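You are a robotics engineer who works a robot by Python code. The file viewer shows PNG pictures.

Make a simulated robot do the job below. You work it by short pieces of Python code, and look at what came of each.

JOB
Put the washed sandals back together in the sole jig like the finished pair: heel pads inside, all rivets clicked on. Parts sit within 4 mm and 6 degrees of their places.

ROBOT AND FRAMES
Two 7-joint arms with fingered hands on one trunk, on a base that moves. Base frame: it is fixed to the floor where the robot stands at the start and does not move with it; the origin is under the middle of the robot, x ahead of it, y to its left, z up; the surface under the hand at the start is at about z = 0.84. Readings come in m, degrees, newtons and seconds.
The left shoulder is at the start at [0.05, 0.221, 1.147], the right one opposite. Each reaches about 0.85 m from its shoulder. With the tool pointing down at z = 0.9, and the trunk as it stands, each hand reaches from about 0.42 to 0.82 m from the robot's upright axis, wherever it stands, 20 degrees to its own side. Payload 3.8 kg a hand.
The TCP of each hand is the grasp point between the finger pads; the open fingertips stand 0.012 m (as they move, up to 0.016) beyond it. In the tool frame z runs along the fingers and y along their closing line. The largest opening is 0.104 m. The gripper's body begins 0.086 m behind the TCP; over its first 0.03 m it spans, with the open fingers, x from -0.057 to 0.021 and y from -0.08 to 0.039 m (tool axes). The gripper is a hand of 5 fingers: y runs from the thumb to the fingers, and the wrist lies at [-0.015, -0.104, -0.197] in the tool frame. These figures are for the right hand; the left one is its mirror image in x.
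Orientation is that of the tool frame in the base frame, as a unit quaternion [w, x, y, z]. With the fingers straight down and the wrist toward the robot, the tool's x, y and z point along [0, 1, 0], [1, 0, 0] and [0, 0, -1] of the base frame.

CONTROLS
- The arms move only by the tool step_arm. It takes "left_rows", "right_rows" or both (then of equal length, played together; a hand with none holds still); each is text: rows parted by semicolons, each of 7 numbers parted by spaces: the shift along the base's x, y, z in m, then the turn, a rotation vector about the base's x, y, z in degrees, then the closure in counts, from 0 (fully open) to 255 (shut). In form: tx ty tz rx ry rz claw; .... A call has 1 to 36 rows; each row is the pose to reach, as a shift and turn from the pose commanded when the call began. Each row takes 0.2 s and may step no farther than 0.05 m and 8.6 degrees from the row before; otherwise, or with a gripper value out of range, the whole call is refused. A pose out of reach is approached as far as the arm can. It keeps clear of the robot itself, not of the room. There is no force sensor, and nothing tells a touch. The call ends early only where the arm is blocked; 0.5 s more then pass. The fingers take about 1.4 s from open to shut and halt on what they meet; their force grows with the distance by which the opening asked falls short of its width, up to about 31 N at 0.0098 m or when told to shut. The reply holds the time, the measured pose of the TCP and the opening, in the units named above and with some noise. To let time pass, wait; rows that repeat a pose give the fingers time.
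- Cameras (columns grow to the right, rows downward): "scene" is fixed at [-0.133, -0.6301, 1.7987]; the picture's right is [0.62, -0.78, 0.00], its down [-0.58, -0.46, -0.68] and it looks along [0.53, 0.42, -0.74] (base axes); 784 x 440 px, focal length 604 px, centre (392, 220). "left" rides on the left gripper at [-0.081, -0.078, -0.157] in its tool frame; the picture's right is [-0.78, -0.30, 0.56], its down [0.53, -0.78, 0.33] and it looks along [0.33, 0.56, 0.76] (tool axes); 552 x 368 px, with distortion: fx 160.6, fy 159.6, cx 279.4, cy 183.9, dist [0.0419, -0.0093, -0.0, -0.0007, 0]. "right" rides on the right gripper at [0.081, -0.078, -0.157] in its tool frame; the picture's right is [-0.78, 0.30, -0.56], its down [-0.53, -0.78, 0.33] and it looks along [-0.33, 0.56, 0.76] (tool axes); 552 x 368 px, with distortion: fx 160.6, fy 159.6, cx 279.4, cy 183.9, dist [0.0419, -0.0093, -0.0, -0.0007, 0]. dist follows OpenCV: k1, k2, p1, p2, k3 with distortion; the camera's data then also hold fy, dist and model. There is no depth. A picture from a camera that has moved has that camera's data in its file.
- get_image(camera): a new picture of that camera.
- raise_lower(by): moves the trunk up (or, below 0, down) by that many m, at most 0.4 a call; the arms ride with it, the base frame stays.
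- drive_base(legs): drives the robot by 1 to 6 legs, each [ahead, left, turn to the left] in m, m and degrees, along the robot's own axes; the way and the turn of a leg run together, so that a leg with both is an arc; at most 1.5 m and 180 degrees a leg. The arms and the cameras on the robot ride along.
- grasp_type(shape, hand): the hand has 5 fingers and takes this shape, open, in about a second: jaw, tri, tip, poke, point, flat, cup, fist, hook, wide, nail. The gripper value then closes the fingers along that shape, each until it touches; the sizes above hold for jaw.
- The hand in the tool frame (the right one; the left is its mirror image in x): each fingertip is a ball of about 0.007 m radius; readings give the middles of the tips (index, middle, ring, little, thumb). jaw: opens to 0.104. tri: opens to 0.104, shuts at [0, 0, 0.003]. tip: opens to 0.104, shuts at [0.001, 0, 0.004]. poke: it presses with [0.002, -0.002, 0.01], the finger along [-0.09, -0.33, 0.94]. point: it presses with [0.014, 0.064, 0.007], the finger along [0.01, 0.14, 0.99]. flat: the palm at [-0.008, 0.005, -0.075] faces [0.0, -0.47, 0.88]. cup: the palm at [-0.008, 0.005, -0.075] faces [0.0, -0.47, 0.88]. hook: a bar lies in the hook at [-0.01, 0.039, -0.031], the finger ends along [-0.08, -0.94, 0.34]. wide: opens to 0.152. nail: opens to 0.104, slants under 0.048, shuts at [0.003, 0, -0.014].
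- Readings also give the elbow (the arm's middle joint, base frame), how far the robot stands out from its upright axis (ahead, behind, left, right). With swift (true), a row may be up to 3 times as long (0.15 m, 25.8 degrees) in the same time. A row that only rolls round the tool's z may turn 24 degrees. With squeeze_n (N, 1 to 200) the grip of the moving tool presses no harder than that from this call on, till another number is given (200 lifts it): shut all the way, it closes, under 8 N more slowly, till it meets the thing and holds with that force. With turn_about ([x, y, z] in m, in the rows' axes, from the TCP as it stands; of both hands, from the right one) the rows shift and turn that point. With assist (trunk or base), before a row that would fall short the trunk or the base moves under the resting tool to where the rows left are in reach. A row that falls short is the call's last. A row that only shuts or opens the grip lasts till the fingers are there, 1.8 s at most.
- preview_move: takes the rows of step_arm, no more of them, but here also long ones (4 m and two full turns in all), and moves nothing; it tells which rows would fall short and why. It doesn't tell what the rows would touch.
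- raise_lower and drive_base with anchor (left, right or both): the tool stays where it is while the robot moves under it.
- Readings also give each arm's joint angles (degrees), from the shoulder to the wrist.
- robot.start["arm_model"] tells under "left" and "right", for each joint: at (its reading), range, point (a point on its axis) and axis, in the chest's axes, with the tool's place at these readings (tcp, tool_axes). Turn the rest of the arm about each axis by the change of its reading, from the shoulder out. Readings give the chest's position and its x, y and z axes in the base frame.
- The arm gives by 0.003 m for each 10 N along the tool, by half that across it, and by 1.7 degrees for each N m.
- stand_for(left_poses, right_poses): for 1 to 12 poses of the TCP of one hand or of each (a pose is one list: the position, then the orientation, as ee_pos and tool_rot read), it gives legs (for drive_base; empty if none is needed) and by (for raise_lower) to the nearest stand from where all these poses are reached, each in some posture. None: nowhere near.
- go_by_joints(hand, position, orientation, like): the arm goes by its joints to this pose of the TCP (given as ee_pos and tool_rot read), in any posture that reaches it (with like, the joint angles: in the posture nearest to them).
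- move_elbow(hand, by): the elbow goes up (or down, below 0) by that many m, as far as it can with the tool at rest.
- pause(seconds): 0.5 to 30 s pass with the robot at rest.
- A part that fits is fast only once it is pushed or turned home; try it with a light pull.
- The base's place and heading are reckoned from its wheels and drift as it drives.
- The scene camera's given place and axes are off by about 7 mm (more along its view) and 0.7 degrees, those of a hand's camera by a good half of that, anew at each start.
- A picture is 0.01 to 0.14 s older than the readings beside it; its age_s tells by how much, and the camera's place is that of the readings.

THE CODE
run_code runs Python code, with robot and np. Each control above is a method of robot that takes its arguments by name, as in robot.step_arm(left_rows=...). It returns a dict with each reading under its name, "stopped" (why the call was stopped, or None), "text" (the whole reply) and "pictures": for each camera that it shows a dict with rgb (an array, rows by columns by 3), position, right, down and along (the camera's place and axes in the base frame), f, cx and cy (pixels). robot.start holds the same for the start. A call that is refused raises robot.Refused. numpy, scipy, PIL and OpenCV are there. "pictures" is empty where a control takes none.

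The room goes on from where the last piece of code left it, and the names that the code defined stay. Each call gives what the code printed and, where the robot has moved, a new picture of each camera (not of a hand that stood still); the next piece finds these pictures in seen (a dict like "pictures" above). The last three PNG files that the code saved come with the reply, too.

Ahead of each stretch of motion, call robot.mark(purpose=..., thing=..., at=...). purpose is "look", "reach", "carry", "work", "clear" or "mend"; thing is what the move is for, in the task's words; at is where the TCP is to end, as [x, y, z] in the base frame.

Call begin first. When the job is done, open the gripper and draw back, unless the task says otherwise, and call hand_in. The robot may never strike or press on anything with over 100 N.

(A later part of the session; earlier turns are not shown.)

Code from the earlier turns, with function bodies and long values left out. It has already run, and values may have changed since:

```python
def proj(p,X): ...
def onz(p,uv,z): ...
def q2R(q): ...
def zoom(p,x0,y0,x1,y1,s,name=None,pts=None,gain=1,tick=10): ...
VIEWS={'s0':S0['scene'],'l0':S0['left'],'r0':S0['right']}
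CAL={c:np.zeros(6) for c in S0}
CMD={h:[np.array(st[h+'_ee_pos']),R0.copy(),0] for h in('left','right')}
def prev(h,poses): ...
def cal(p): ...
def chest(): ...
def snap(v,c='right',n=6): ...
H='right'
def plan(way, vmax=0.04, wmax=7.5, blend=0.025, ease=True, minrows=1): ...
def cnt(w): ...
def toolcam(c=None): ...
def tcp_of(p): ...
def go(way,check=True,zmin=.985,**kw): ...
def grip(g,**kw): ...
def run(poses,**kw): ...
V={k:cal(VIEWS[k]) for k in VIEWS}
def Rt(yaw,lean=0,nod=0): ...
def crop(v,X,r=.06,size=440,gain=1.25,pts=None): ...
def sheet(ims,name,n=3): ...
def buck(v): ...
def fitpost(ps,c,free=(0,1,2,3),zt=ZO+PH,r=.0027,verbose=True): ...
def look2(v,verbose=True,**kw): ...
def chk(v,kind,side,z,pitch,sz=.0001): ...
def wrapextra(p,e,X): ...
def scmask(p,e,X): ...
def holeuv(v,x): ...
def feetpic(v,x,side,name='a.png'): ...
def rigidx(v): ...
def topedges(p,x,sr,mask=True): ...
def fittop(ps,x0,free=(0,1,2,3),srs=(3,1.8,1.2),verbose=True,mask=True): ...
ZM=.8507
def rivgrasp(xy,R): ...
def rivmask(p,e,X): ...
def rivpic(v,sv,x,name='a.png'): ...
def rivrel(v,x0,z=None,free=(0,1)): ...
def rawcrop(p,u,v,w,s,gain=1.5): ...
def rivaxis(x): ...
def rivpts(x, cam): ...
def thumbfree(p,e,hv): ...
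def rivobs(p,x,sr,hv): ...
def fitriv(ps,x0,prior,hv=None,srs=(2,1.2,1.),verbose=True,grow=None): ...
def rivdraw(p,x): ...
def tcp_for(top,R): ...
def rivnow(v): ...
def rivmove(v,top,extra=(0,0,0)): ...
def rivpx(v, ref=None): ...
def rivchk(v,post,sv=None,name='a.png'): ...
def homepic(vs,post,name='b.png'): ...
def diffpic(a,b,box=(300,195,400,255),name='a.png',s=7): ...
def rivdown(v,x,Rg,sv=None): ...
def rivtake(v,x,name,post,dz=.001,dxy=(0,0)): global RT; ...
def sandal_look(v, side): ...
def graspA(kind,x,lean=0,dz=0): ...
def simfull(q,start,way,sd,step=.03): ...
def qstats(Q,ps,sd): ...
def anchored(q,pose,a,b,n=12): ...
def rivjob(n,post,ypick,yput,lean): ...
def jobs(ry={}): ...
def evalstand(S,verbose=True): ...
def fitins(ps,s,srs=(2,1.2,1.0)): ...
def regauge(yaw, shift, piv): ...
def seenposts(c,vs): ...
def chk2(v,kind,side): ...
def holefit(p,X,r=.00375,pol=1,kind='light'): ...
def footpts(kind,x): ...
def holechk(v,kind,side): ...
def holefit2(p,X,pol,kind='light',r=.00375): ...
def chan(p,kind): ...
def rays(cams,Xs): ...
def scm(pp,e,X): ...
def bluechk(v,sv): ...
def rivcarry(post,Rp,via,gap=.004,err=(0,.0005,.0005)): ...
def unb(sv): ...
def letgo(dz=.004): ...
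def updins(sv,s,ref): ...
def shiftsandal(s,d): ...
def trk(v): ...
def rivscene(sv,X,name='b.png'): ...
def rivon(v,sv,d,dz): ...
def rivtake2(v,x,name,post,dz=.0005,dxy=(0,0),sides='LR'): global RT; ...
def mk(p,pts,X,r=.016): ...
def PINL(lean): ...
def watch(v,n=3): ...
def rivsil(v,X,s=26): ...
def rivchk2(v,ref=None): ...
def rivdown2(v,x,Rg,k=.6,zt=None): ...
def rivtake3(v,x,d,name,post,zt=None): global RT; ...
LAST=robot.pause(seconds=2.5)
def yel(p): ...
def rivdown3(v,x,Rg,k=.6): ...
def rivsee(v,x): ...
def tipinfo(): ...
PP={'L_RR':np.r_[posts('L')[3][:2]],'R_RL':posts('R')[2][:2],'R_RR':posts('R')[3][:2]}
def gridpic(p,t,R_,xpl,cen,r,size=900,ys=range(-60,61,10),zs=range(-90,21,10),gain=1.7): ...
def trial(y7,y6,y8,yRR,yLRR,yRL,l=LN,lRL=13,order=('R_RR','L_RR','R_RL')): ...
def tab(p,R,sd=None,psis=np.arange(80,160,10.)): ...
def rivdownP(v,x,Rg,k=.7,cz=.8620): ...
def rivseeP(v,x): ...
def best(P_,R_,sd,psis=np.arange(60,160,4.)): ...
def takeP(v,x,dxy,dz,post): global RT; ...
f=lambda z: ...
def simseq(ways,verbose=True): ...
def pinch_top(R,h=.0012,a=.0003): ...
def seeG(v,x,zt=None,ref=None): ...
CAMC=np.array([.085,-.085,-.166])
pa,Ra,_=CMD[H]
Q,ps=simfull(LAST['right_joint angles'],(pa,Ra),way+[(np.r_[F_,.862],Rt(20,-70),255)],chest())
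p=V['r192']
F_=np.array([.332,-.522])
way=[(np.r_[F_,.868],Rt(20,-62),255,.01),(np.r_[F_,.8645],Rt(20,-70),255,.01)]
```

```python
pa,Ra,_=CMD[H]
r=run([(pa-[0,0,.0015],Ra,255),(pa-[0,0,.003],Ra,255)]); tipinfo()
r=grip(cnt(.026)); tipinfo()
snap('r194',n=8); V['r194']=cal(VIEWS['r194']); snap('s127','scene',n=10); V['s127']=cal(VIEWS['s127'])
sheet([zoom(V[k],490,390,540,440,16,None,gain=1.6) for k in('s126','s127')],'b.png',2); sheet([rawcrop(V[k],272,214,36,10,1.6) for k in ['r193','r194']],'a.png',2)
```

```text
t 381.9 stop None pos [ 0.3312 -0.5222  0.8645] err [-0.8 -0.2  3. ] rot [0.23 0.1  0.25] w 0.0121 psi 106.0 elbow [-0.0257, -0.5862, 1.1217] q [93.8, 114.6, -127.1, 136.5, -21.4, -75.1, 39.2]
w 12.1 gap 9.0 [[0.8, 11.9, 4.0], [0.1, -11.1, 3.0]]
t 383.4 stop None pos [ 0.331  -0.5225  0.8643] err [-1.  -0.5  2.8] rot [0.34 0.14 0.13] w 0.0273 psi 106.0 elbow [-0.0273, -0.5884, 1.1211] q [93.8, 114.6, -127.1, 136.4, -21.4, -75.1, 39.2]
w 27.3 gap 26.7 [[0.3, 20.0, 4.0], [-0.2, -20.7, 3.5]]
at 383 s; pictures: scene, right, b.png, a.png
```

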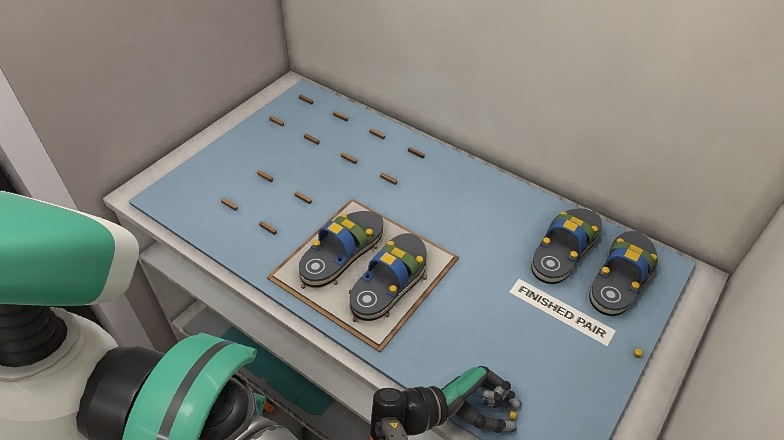

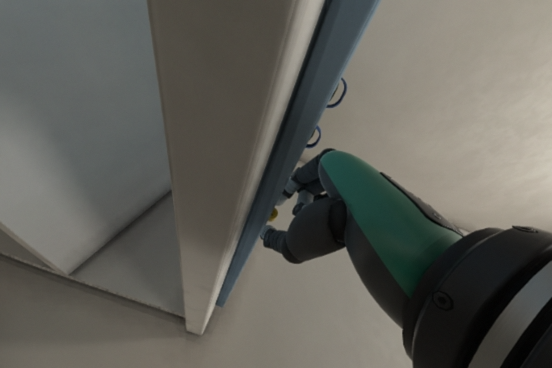

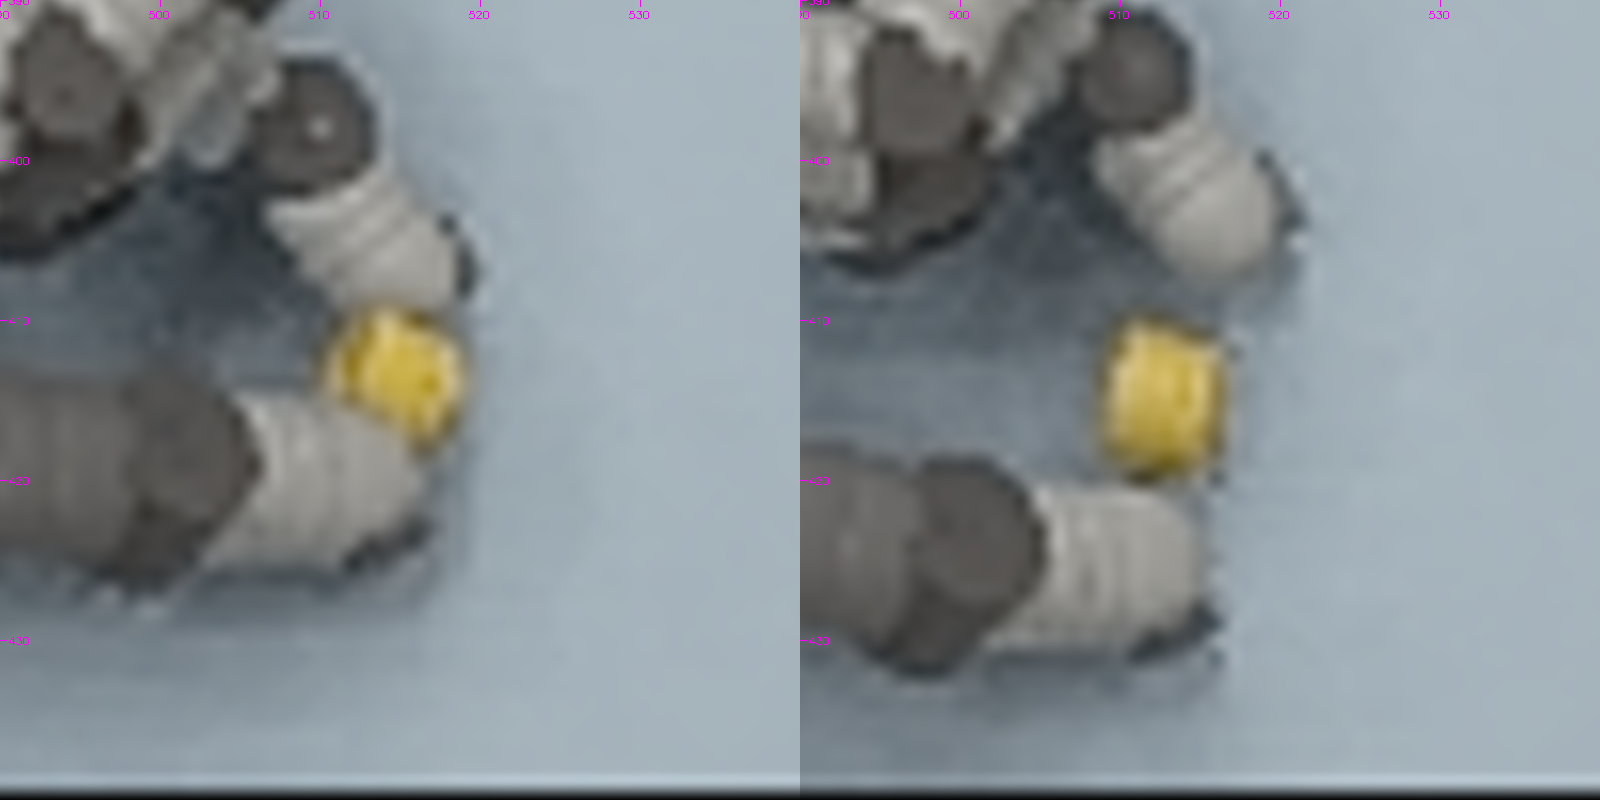

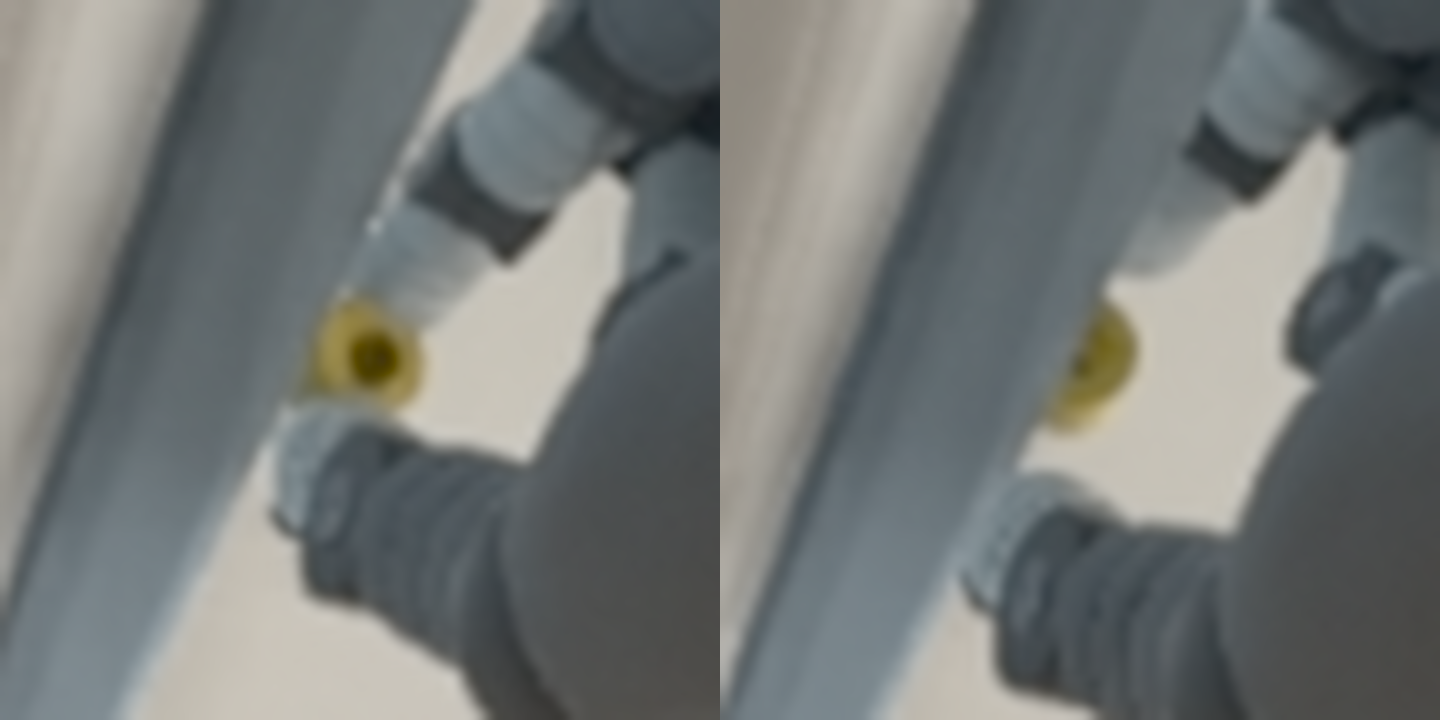

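```python
XS=onz(unb('s127'),np.array([512.7,415.]),ZM+.007); print(XS,(XS-np.array(LAST['right_ee_pos']))@q2R(LAST['right_tool_rot']))
pa,Ra,ga=CMD[H]; Rg=Rt(20,2,-2)
pg=XS-Rg@np.array([.0015,0,.007]); ph=pg+[0.0005,0,.007]
robot.mark(purpose='mend',thing='upside-down rivet',at=np.round(pg,3).tolist())
way=[(pa+[0,0,.007],Rt(20,-63),ga,.008),(ph+[0,0,.002],Rt(20,-20,-1),ga),(ph,Rg,ga)]
Q,ps=simfull(LAST['right_joint angles'],(pa,Ra),way,chest()); print(qstats(Q,ps,chest()))
r=go(way,check=False); tipinfo()
snap('r195',n=10); p=V['r195']=cal(VIEWS['r195']); snap('s128','scene',n=10); V['s128']=cal(VIEWS['s128'])
def lying(c,yaw):
    ax=np.array([-np.sin(np.radians(yaw)),np.cos(np.radians(yaw)),0]); u=np.cross(ax,[0,0,1.]); th=np.linspace(0,2*np.pi,18,endpoint=False); C_=np.outer(np.cos(th),u)*.007+np.outer(np.sin(th),[0,0,.007])
    return np.vstack([c+ax*.0045+C_,c-ax*.0045+C_])
sheet([crop(p,XS,r=.022,size=672,gain=1.5,pts=proj(p,lying(XS,20))),crop(unb('s128'),XS,r=.04,size=672,gain=1.5)],'a.png',2)
```

```text
[ 0.33052158 -0.52398266  0.8577    ] [ 0.00576071 -0.00095805  0.00344726]
{'m': np.float64(5.440938536013476), 'j': np.int64(4), 'ez': np.float64(1.1205659174991547), 'ew': np.float64(0.1420585511388518), 'ww': np.float64(0.13656286772563253), 'dmax': np.float64(0.39650970958873655), 'dmin': np.float64(0.27667670315419685), 'q': array([ 87., 127., -95., 112., 110., -37., -26.])}
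t 386.1 stop None pos [ 0.3307 -0.5251  0.8746] err [-0.7  0.6  3. ] rot [0.15 0.27 0.27] w 0.0278 psi 101.9 elbow [-0.0803, -0.5804, 1.1475] q [89.9, 127.8, -96.2, 111.9, 108.9, -39.2, -25.6]
w 27.8 gap 26.7 [[0.3, 20.0, 4.0], [-0.2, -20.7, 3.5]]
at 386 s; pictures: scene, right, a.png
```

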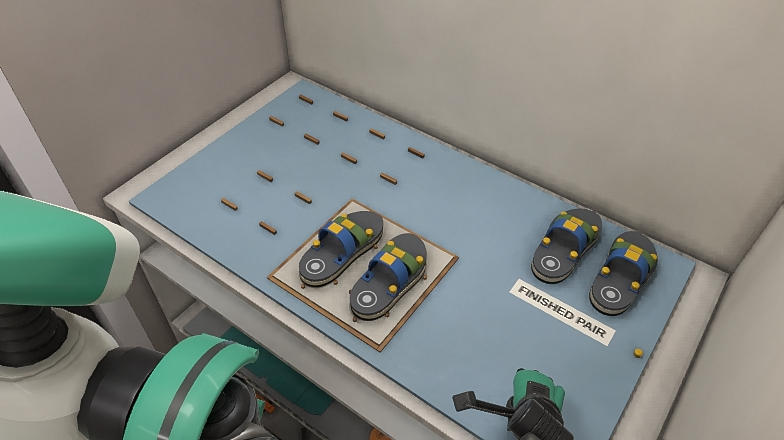

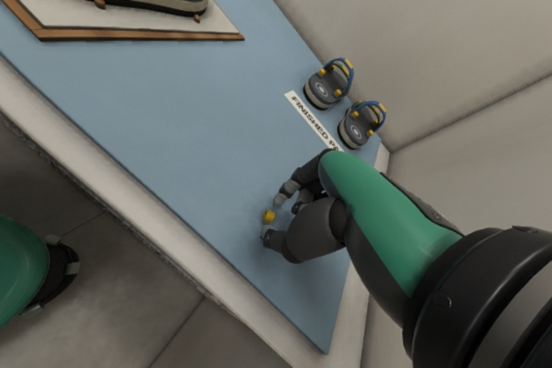

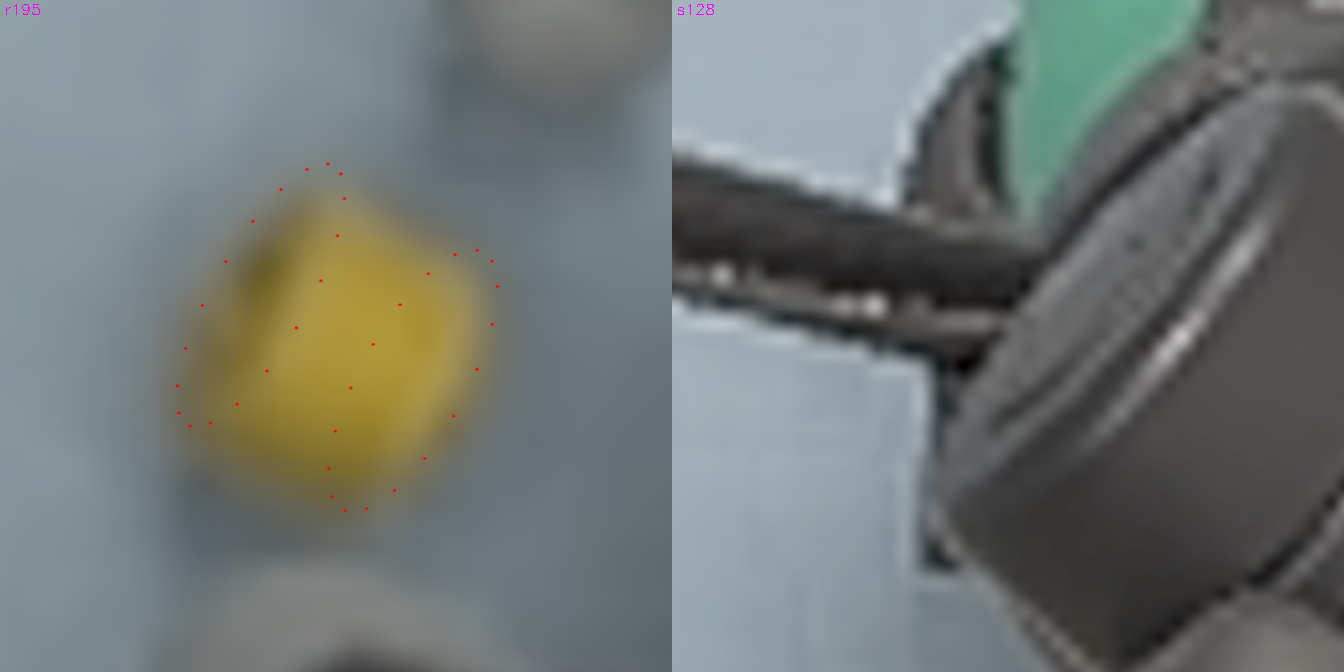

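```python
def lyfit(v,XS,yaw=20):
    p=V[v]; u0=proj(p,XS); x0,y0=np.round(u0).astype(int); f=p['f32'][y0-11:y0+12,x0-11:x0+12]
    y=np.clip((((f[...,0]+f[...,1])/2-f[...,2])/(f.sum(2)+30)*255+8)/25,0,1); G=np.mgrid[y0-11:y0+12,x0-11:x0+12]
    u=np.array([(y*G[1]).sum(),(y*G[0]).sum()])/y.sum(); X=onz(p,u,ZM+.007); t,Rr=tcp_of(p)
    print(v,'px',u.round(2),'area',y.sum().round(0),'X',X.round(4),'in tool',((X-t)@Rr*1e3).round(1),'tcp over mat',round((t[2]-ZM)*1e3,1)); return X
XS=lyfit('r195',XS); t,Rr=tcp_of(V['r195']); pg=XS-Rg@np.array([.0013,0,.007]); d=pg-t; print(d)
pa,Ra,ga=CMD[H]; c=pa+d+[0,0,-.0008]
r=run([(c+[0,0,.004],Ra,ga),(c,Ra,ga)]); tipinfo()
snap('r196',n=10); p=V['r196']=cal(VIEWS['r196']); XS=lyfit('r196',XS)
sheet([crop(p,XS,r=.022,size=672,gain=1.5,pts=proj(p,lying(XS,20))),rawcrop(p,272,214,24,14,1.4)],'a.png',2)
```

```text
r195 px [268.48 216.07] area 171.0 X [ 0.3297 -0.5248  0.8577] in tool [ 0.1  0.6 14.2] tcp over mat 21.1
[ 0.00102031 -0.00052956 -0.00716657]
t 387.0 stop None pos [ 0.33   -0.5248  0.8644] err [-2.4  1.4  0.7] rot [0.05 0.33 0.27] w 0.0279 psi 102.7 elbow [-0.0825, -0.5834, 1.1498] q [89.8, 127.4, -97.5, 111.8, 108.5, -37.9, -25.7]
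w 27.9 gap 26.7 [[0.3, 20.0, 4.0], [-0.2, -20.7, 3.5]]
r196 px [272.75 215.03] area 182.0 X [ 0.3306 -0.5256  0.8577] in tool [-0.9  0.9  6.5] tcp over mat 13.5
at 387 s; pictures: scene, right, a.png
```

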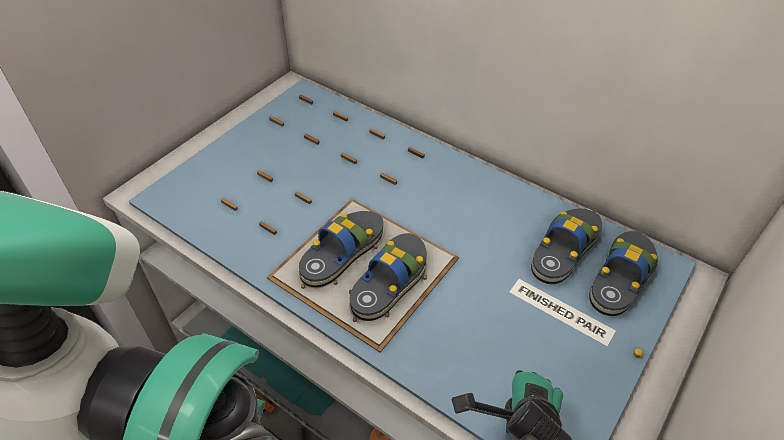

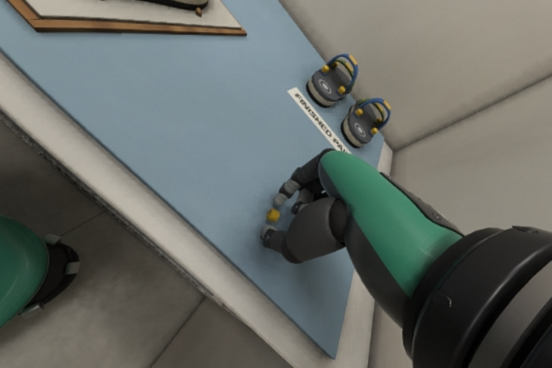

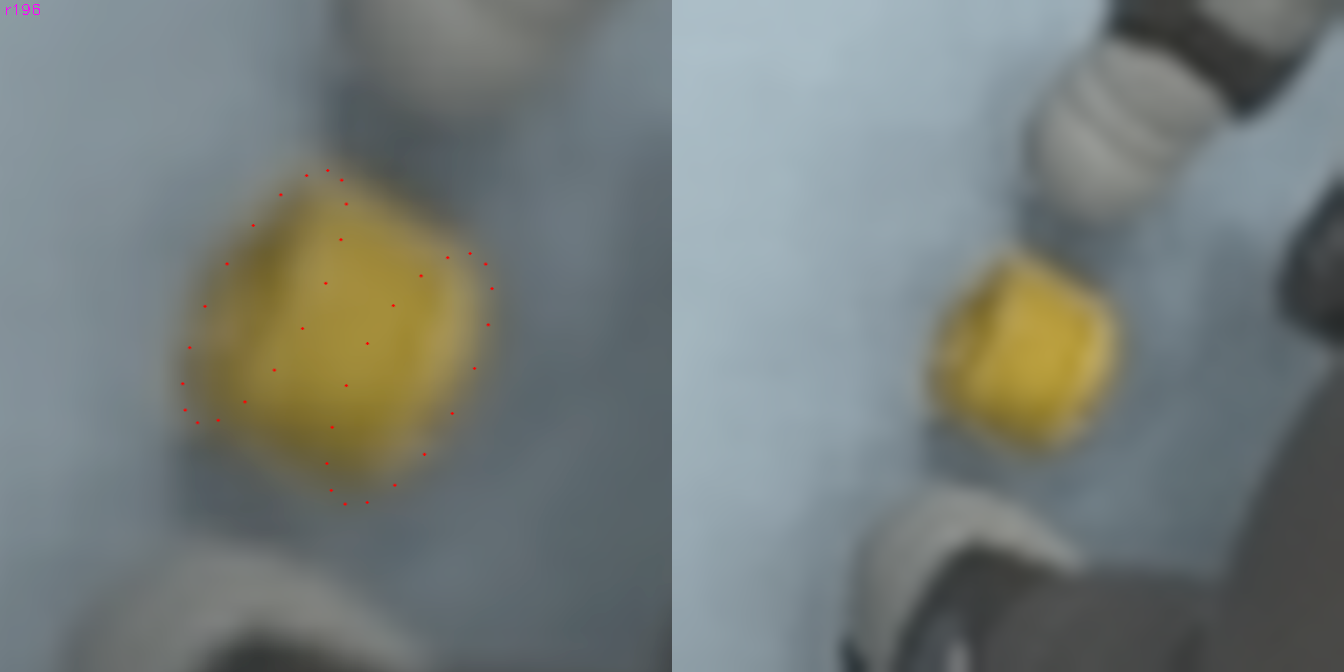

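```python
pa,Ra,ga=CMD[H]
r=run([(pa+[.0013,-.0018,0],Ra,ga)]); tipinfo()
snap('r197',n=10); p=V['r197']=cal(VIEWS['r197']); XS=lyfit('r197',XS); t,Rr=tcp_of(p); off=(XS-t)@Rr
if -.0006<off[0]<.0025:
    r=grip(255,squeeze_n=5); tipinfo(); snap('r198',n=8); V['r198']=cal(VIEWS['r198'])
    pa,Ra,ga=CMD[H]; r=run([(pa+[0,0,.003],Ra,255),(pa+[0,0,.006],Ra,255)]); tipinfo(); snap('r199',n=8); V['r199']=cal(VIEWS['r199'])
    sheet([rawcrop(V[k],272,214,22,12,1.4) for k in('r197','r198','r199')],'a.png',3)
```

```text
t 387.6 stop None pos [ 0.3309 -0.5279  0.8639] err [-2.8  0.1  0.2] rot [0.05 0.33 0.27] w 0.0279 psi 102.6 elbow [-0.0795, -0.585, 1.1487] q [89.9, 127.1, -97.5, 111.2, 108.8, -38.1, -26.0]
w 27.9 gap 26.7 [[0.3, 20.0, 4.0], [-0.2, -20.7, 3.5]]
r197 px [271.46 214.48] area 185.0 X [ 0.3316 -0.5257  0.8577] in tool [0.8 0.7 6.6] tcp over mat 13.5
t 388.9 stop None pos [ 0.331  -0.5282  0.8641] err [-2.7 -0.2  0.4] rot [0.05 0.33 0.27] w 0.0099 psi 102.6 elbow [-0.0795, -0.585, 1.1487] q [89.9, 127.1, -97.5, 111.2, 108.7, -38.1, -26.0]
w 9.9 gap 9.4 [[0.6, 9.7, 3.8], [0.1, -13.7, 3.1]]
t 389.8 stop None pos [ 0.331  -0.528   0.8713] err [-2.7  0.   1.6] rot [0.15 0.27 0.27] w 0.008 psi 102.2 elbow [-0.0831, -0.58, 1.1495] q [89.8, 127.5, -96.5, 111.4, 108.9, -38.9, -25.8]
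w 8.0 gap 9.4 [[0.6, 9.7, 3.8], [0.1, -13.7, 3.1]]
at 390 s; pictures: scene, right, a.png
```

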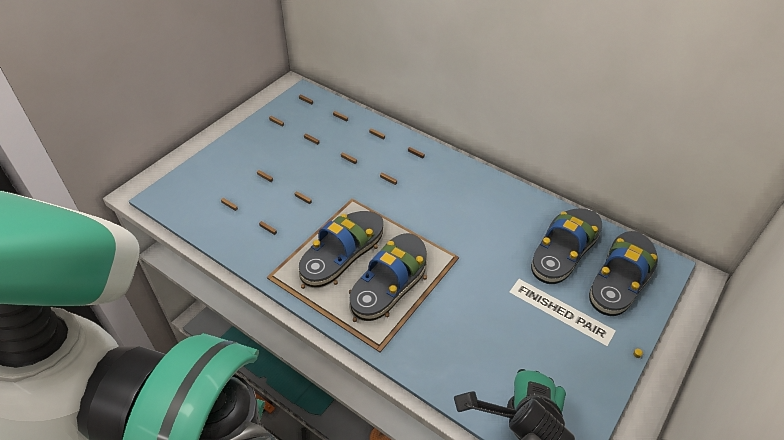

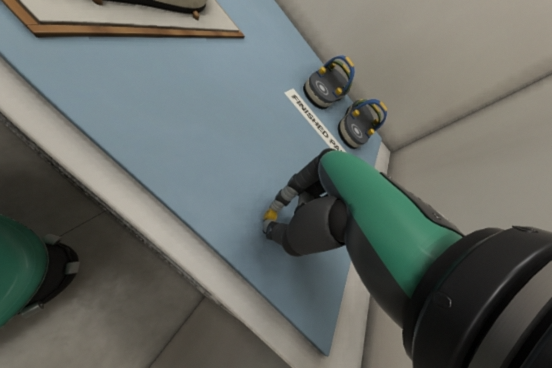

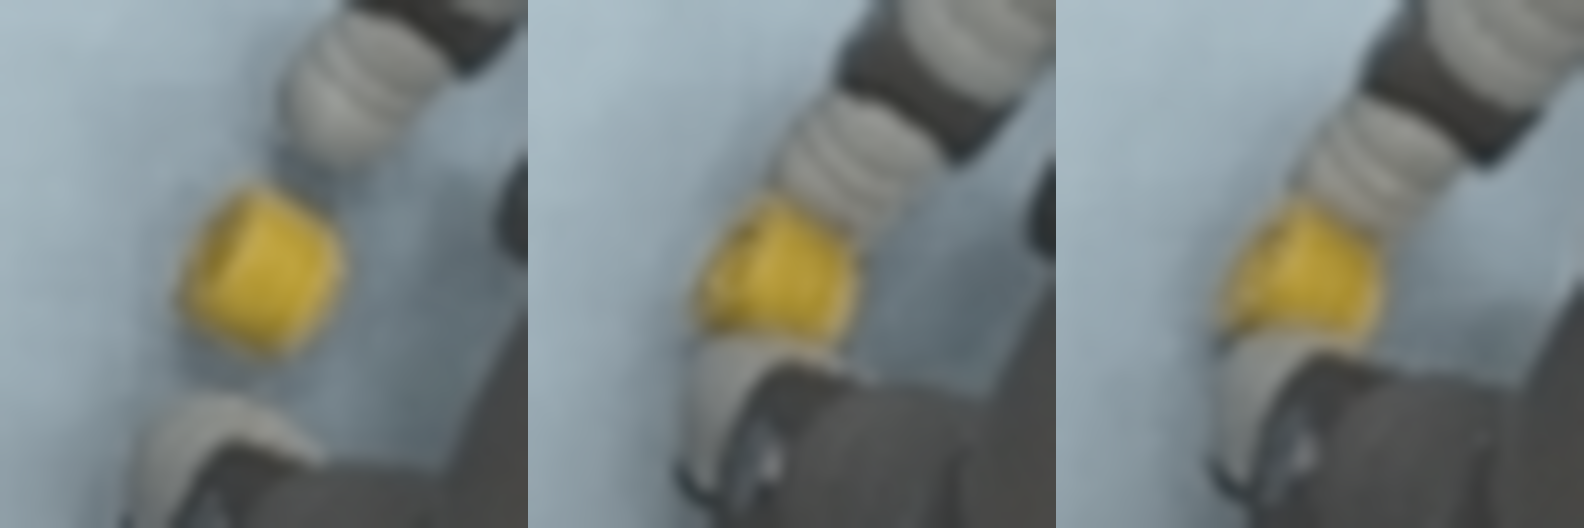

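```python
F_=np.array([.332,-.523]); robot.mark(purpose='mend',thing='upside-down rivet',at=[.332,-.523,.864])
way=[(np.r_[F_,.8695],Rt(20,-52),255,.01),(np.r_[F_,.866],Rt(20,-70),255,.01),(np.r_[F_,.8612],Rt(20,-70),255,.004)]
Q,ps=simfull(LAST['right_joint angles'],CMD[H][:2],way,chest()); print(qstats(Q,ps,chest()))
r=go(way,check=False); tipinfo()
snap('r200',n=8); V['r200']=cal(VIEWS['r200']); snap('s129','scene',n=10); V['s129']=cal(VIEWS['s129'])
sheet([zoom(V['s129'],490,390,540,440,14,None,gain=1.6),rawcrop(V['r200'],272,214,35,10,1.6)],'a.png',2)
```

```text
{'m': np.float64(5.407069880694678), 'j': np.int64(4), 'ez': np.float64(1.132681125715744), 'ew': np.float64(0.14229523481148398), 'ww': np.float64(0.1465037646204841), 'dmax': np.float64(0.3880507348891004), 'dmin': np.float64(0.27650553430953906), 'q': array([  86.,  112., -121.,  136.,  -21.,  -77.,   43.])}
t 392.7 stop None pos [ 0.3303 -0.5223  0.8619] err [-1.7  0.7  0.7] rot [ 0.14  0.19 -0.03] w 0.0054 psi 109.4 elbow [-0.011, -0.586, 1.131] q [87.0, 112.9, -121.5, 136.6, -20.2, -76.3, 42.0]
w 5.4 gap 9.4 [[1.2, 10.2, 5.4], [-0.4, -13.0, 2.5]]
at 393 s; pictures: scene, right, a.png
```

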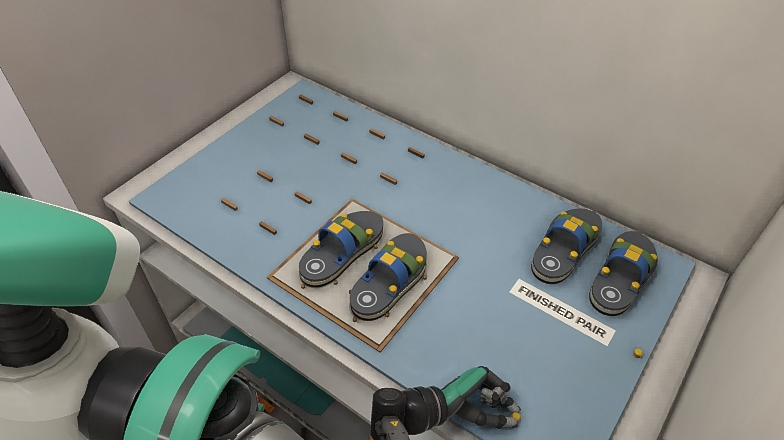

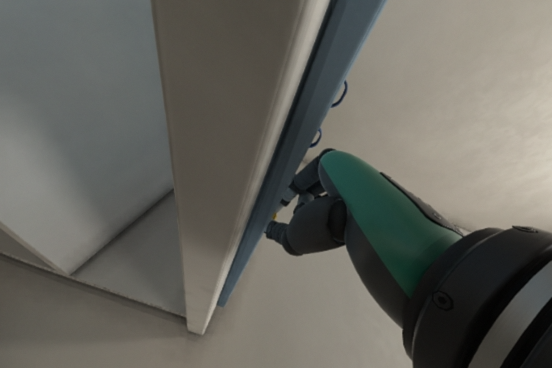

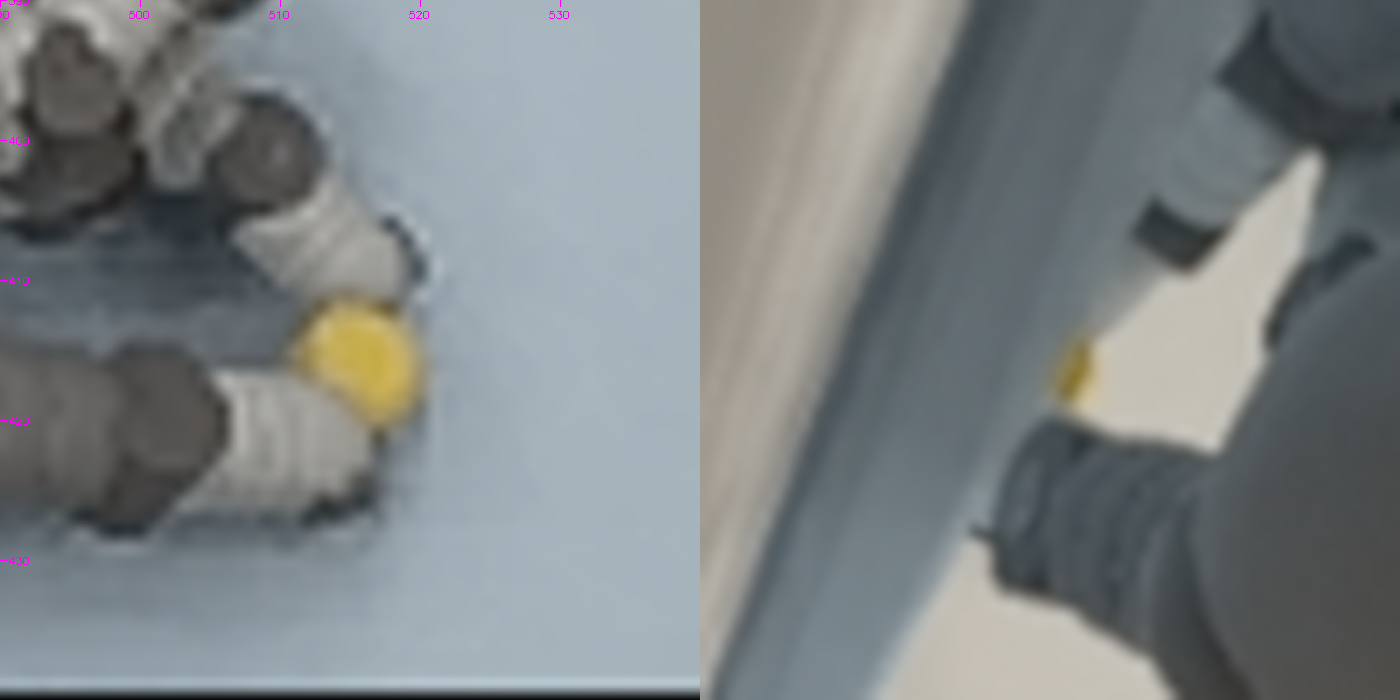

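```python
r=grip(cnt(.026)); tipinfo()
snap('s130','scene',n=10); V['s130']=cal(VIEWS['s130'])
sheet([zoom(V[k],490,390,540,440,14,None,gain=1.6) for k in('s129','s130')],'a.png',2)
```

```text
t 394.3 stop None pos [ 0.3304 -0.5226  0.8618] err [-1.6  0.4  0.6] rot [ 0.25  0.23 -0.14] w 0.0254 psi 109.3 elbow [-0.0172, -0.5878, 1.1323] q [87.1, 112.9, -121.5, 136.6, -20.2, -76.2, 42.0]
w 25.4 gap 29.4 [[0.2, 21.7, 3.9], [0.0, -21.7, 2.3]]
at 394 s; pictures: scene, right, a.png
```

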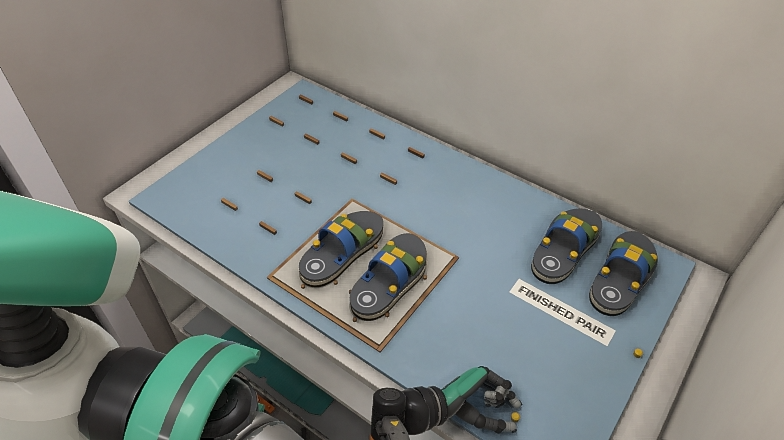

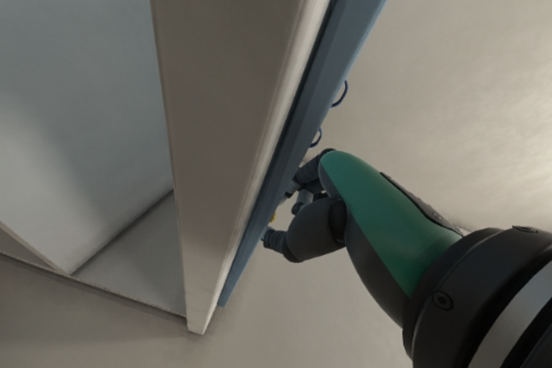

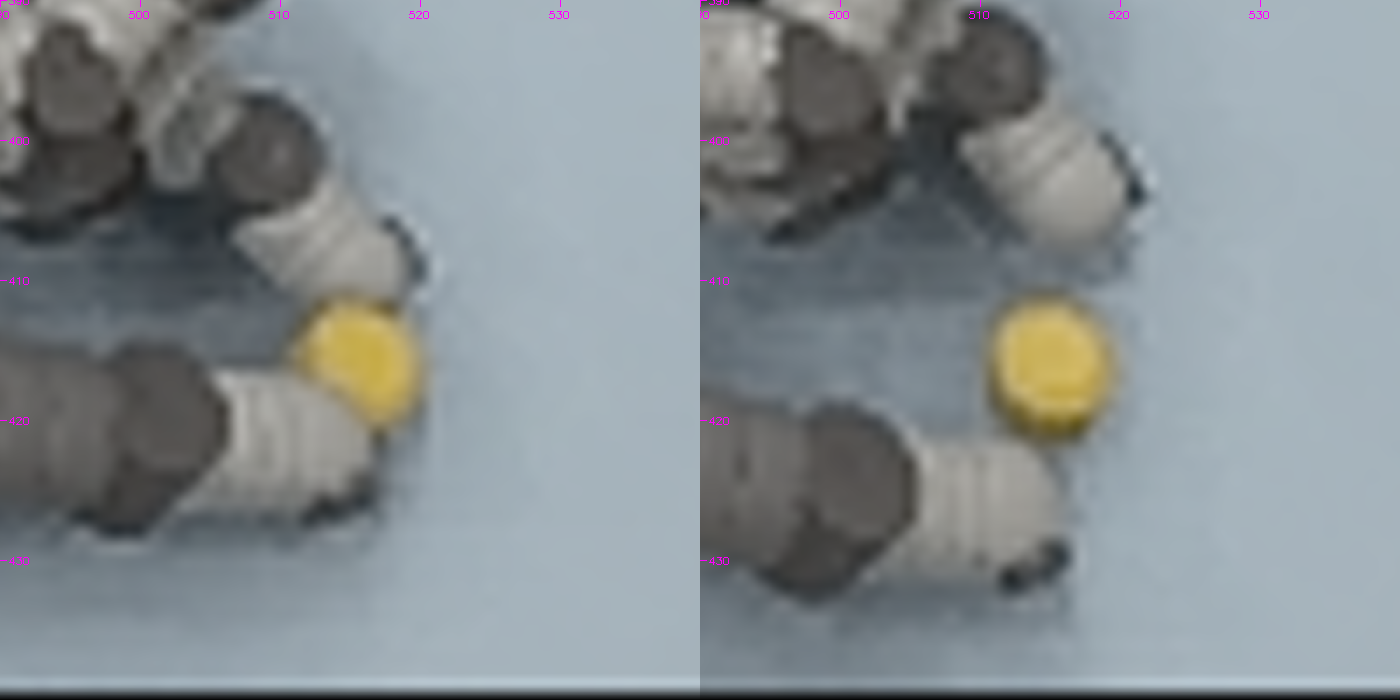

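```python
XU=onz(unb('s130'),np.array([515.1,415.5]),ZM+.0089); print(XU)
pa,Ra,ga=CMD[H]; Rg=Rt(-58,7,-2.5); pg=XU-Rg@pinch_top(Rg); ph=pg+[.001,0,.011]
robot.mark(purpose='mend',thing='rivet',at=np.round(pg,3).tolist())
way=[(pa+[0,0,.012],Rt(20,-62),cnt(.025),.012),(ph+[0,0,.006],Rt(10,-38),cnt(.025)),(ph+[0,0,.002],Rt(-50,3,-2),cnt(.025)),(ph,Rg,cnt(.025))]
q0=LAST['right_joint angles']; sd=chest()
Q,ps=simfull(q0,(pa,Ra),way,sd); print(qstats(Q,ps,sd)); print(np.array([(p[0]+p[1]@toolcam()['position']) for p in ps]).round(3)[:9])
Rp=Rt(-71,8,0)
way2=[(pg,Rg),(np.array([.355,-.33,.87]),Rt(-66,7)),(np.array([.364,-.265,.915]),Rp),(np.array([.366,-.13,.914]),Rp),(np.r_[PP['L_RR'],.897],Rp)]
Q2,ps2=simfull(Q[-1],(ph,Rg),way2,sd); print(qstats(Q2,ps2,sd))
print(prev(H,plan(way)+[(w[0],w[1],0) for w in way2]))
```

```text
[ 0.33133175 -0.52770258  0.8596    ]
{'m': np.float64(4.880902185385452), 'j': np.int64(4), 'ez': np.float64(1.0840539000940306), 'ew': np.float64(0.1420605026919073), 'ww': np.float64(0.26251127538119545), 'dmax': np.float64(0.3191601646743844), 'dmin': np.float64(0.2739674069719758), 'q': array([ 113.,  125., -111.,  130.,   39.,  -80.,   93.])}
[[ 0.21  -0.393  0.858]
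 [ 0.213 -0.391  0.885]
 [ 0.219 -0.39   0.906]
 [ 0.227 -0.39   0.926]
 [ 0.235 -0.393  0.946]
 [ 0.245 -0.392  0.956]
 [ 0.256 -0.389  0.963]
 [ 0.268 -0.388  0.97 ]
 [ 0.279 -0.389  0.978]]
{'m': np.float64(6.007156815720094), 'j': np.int64(6), 'ez': np.float64(1.0845299405655628), 'ew': np.float64(0.14428960773211164), 'ww': np.float64(0.2735951690526258), 'dmax': np.float64(0.4328775617803098), 'dmin': np.float64(0.298762226152401), 'q': array([ 111.,   34., -110.,  103.,   77., -108.,  161.])}
every row is in reach
right fingertips at the last pose, as now bent (base frame): [[0.382, -0.122, 0.894], [0.359, -0.104, 0.944], [0.342, -0.107, 0.95], [0.33, -0.109, 0.955], [0.368, -0.081, 0.895]]
at 394 s; pictures: scene
```

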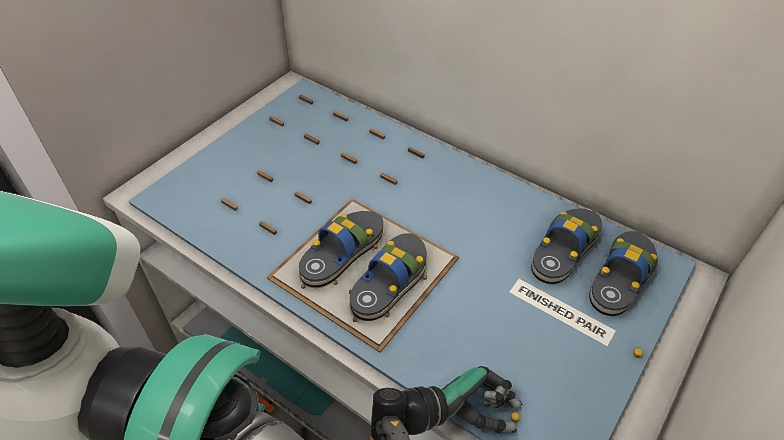

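```python
r=go(way,check=False); tipinfo()
x,d=seeG('r201',np.r_[XU[:2],ZM+.0089],ref='r189')
```

```text
t 398.2 stop None pos [ 0.3281 -0.5281  0.8766] err [-3.1  0.2  1.6] rot [ 0.32  0.17 -0.02] w 0.0244 psi 85.2 elbow [-0.0654, -0.5807, 1.0812] q [113.4, 125.1, -110.5, 130.4, 38.9, -80.4, 91.9]
w 24.4 gap 25.7 [[0.6, 20.0, 4.0], [0.1, -19.7, 3.1]]
r201 [0, 0] [] [0. 0. 0. 0. 0. 0.] tcp [ 0.3286 -0.5285  0.8757] fk [ 0.3281 -0.5281  0.8766]
med 0.0  [-0.0392  0.    ]
top [ 0.3317 -0.5286  0.8596  0.007 ] [28] med 0.19
rivet top in tool [ 0.6  1.2 16.3] px [267.38 215.74] tips [[0.6, 20.0, 4.0], [0.1, -19.7, 3.1]] tcp z 0.8757
rivet - pinch point [  2.   -0.7 -11.7] across 1.3 along 1.2 tcp over mat 25.0
at 398 s; pictures: scene, right, a.png
```

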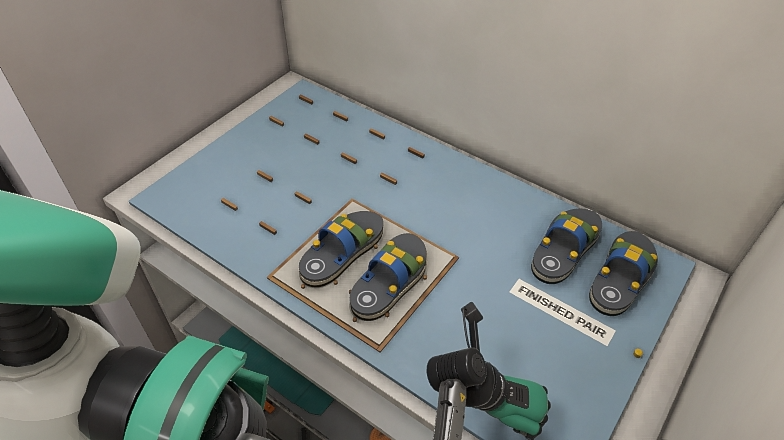

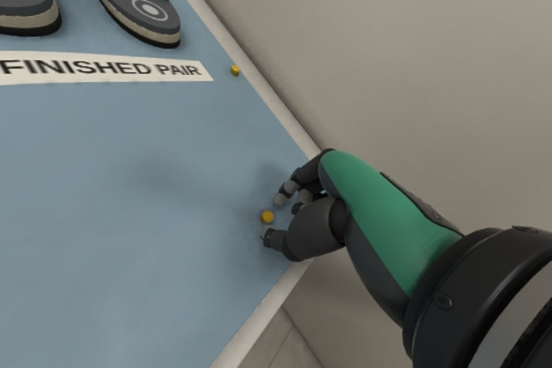

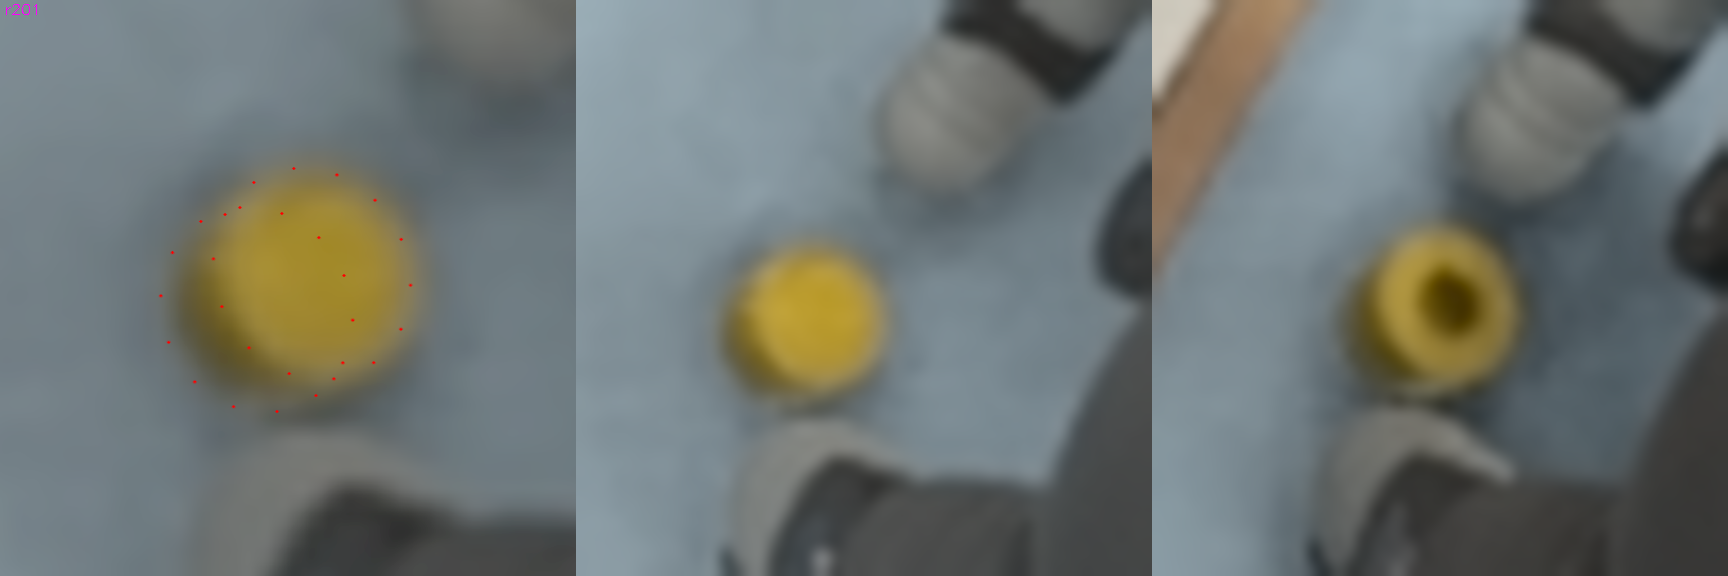

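```python
pa,Ra,ga=CMD[H]; c=np.r_[pa[:2]+d[:2]*.9,.8622]
r=run([(c+[0,0,.005],Ra,ga),(c+[0,0,.0012],Ra,ga),(c,Ra,ga)]); tipinfo()
x,d=seeG('r202',x,ref='r201')
```

```text
t 399.1 stop None pos [ 0.3303 -0.5296  0.8653] err [-2.6 -0.7  3.1] rot [0.06 0.22 0.19] w 0.0244 psi 86.6 elbow [-0.0658, -0.5851, 1.0829] q [112.7, 124.3, -112.2, 129.3, 37.8, -78.7, 93.1]
w 24.4 gap 25.7 [[0.6, 20.0, 4.0], [0.1, -19.7, 3.1]]
r202 [0, 0] [] [0. 0. 0. 0. 0. 0.] tcp [ 0.3303 -0.5288  0.8649] fk [ 0.3303 -0.5296  0.8653]
med 0.0  [-0.0392  0.    ]
top [ 0.3317 -0.5288  0.8596  0.007 ] [28] med 0.12
rivet top in tool [0.6 0.6 5.4] px [272.13 214.5 ] tips [[0.6, 20.0, 4.0], [0.1, -19.7, 3.1]] tcp z 0.8649
rivet - pinch point [ 0.3 -0.6 -0.9] across -0.1 along 0.6 tcp over mat 14.2
at 399 s; pictures: scene, right, a.png
```

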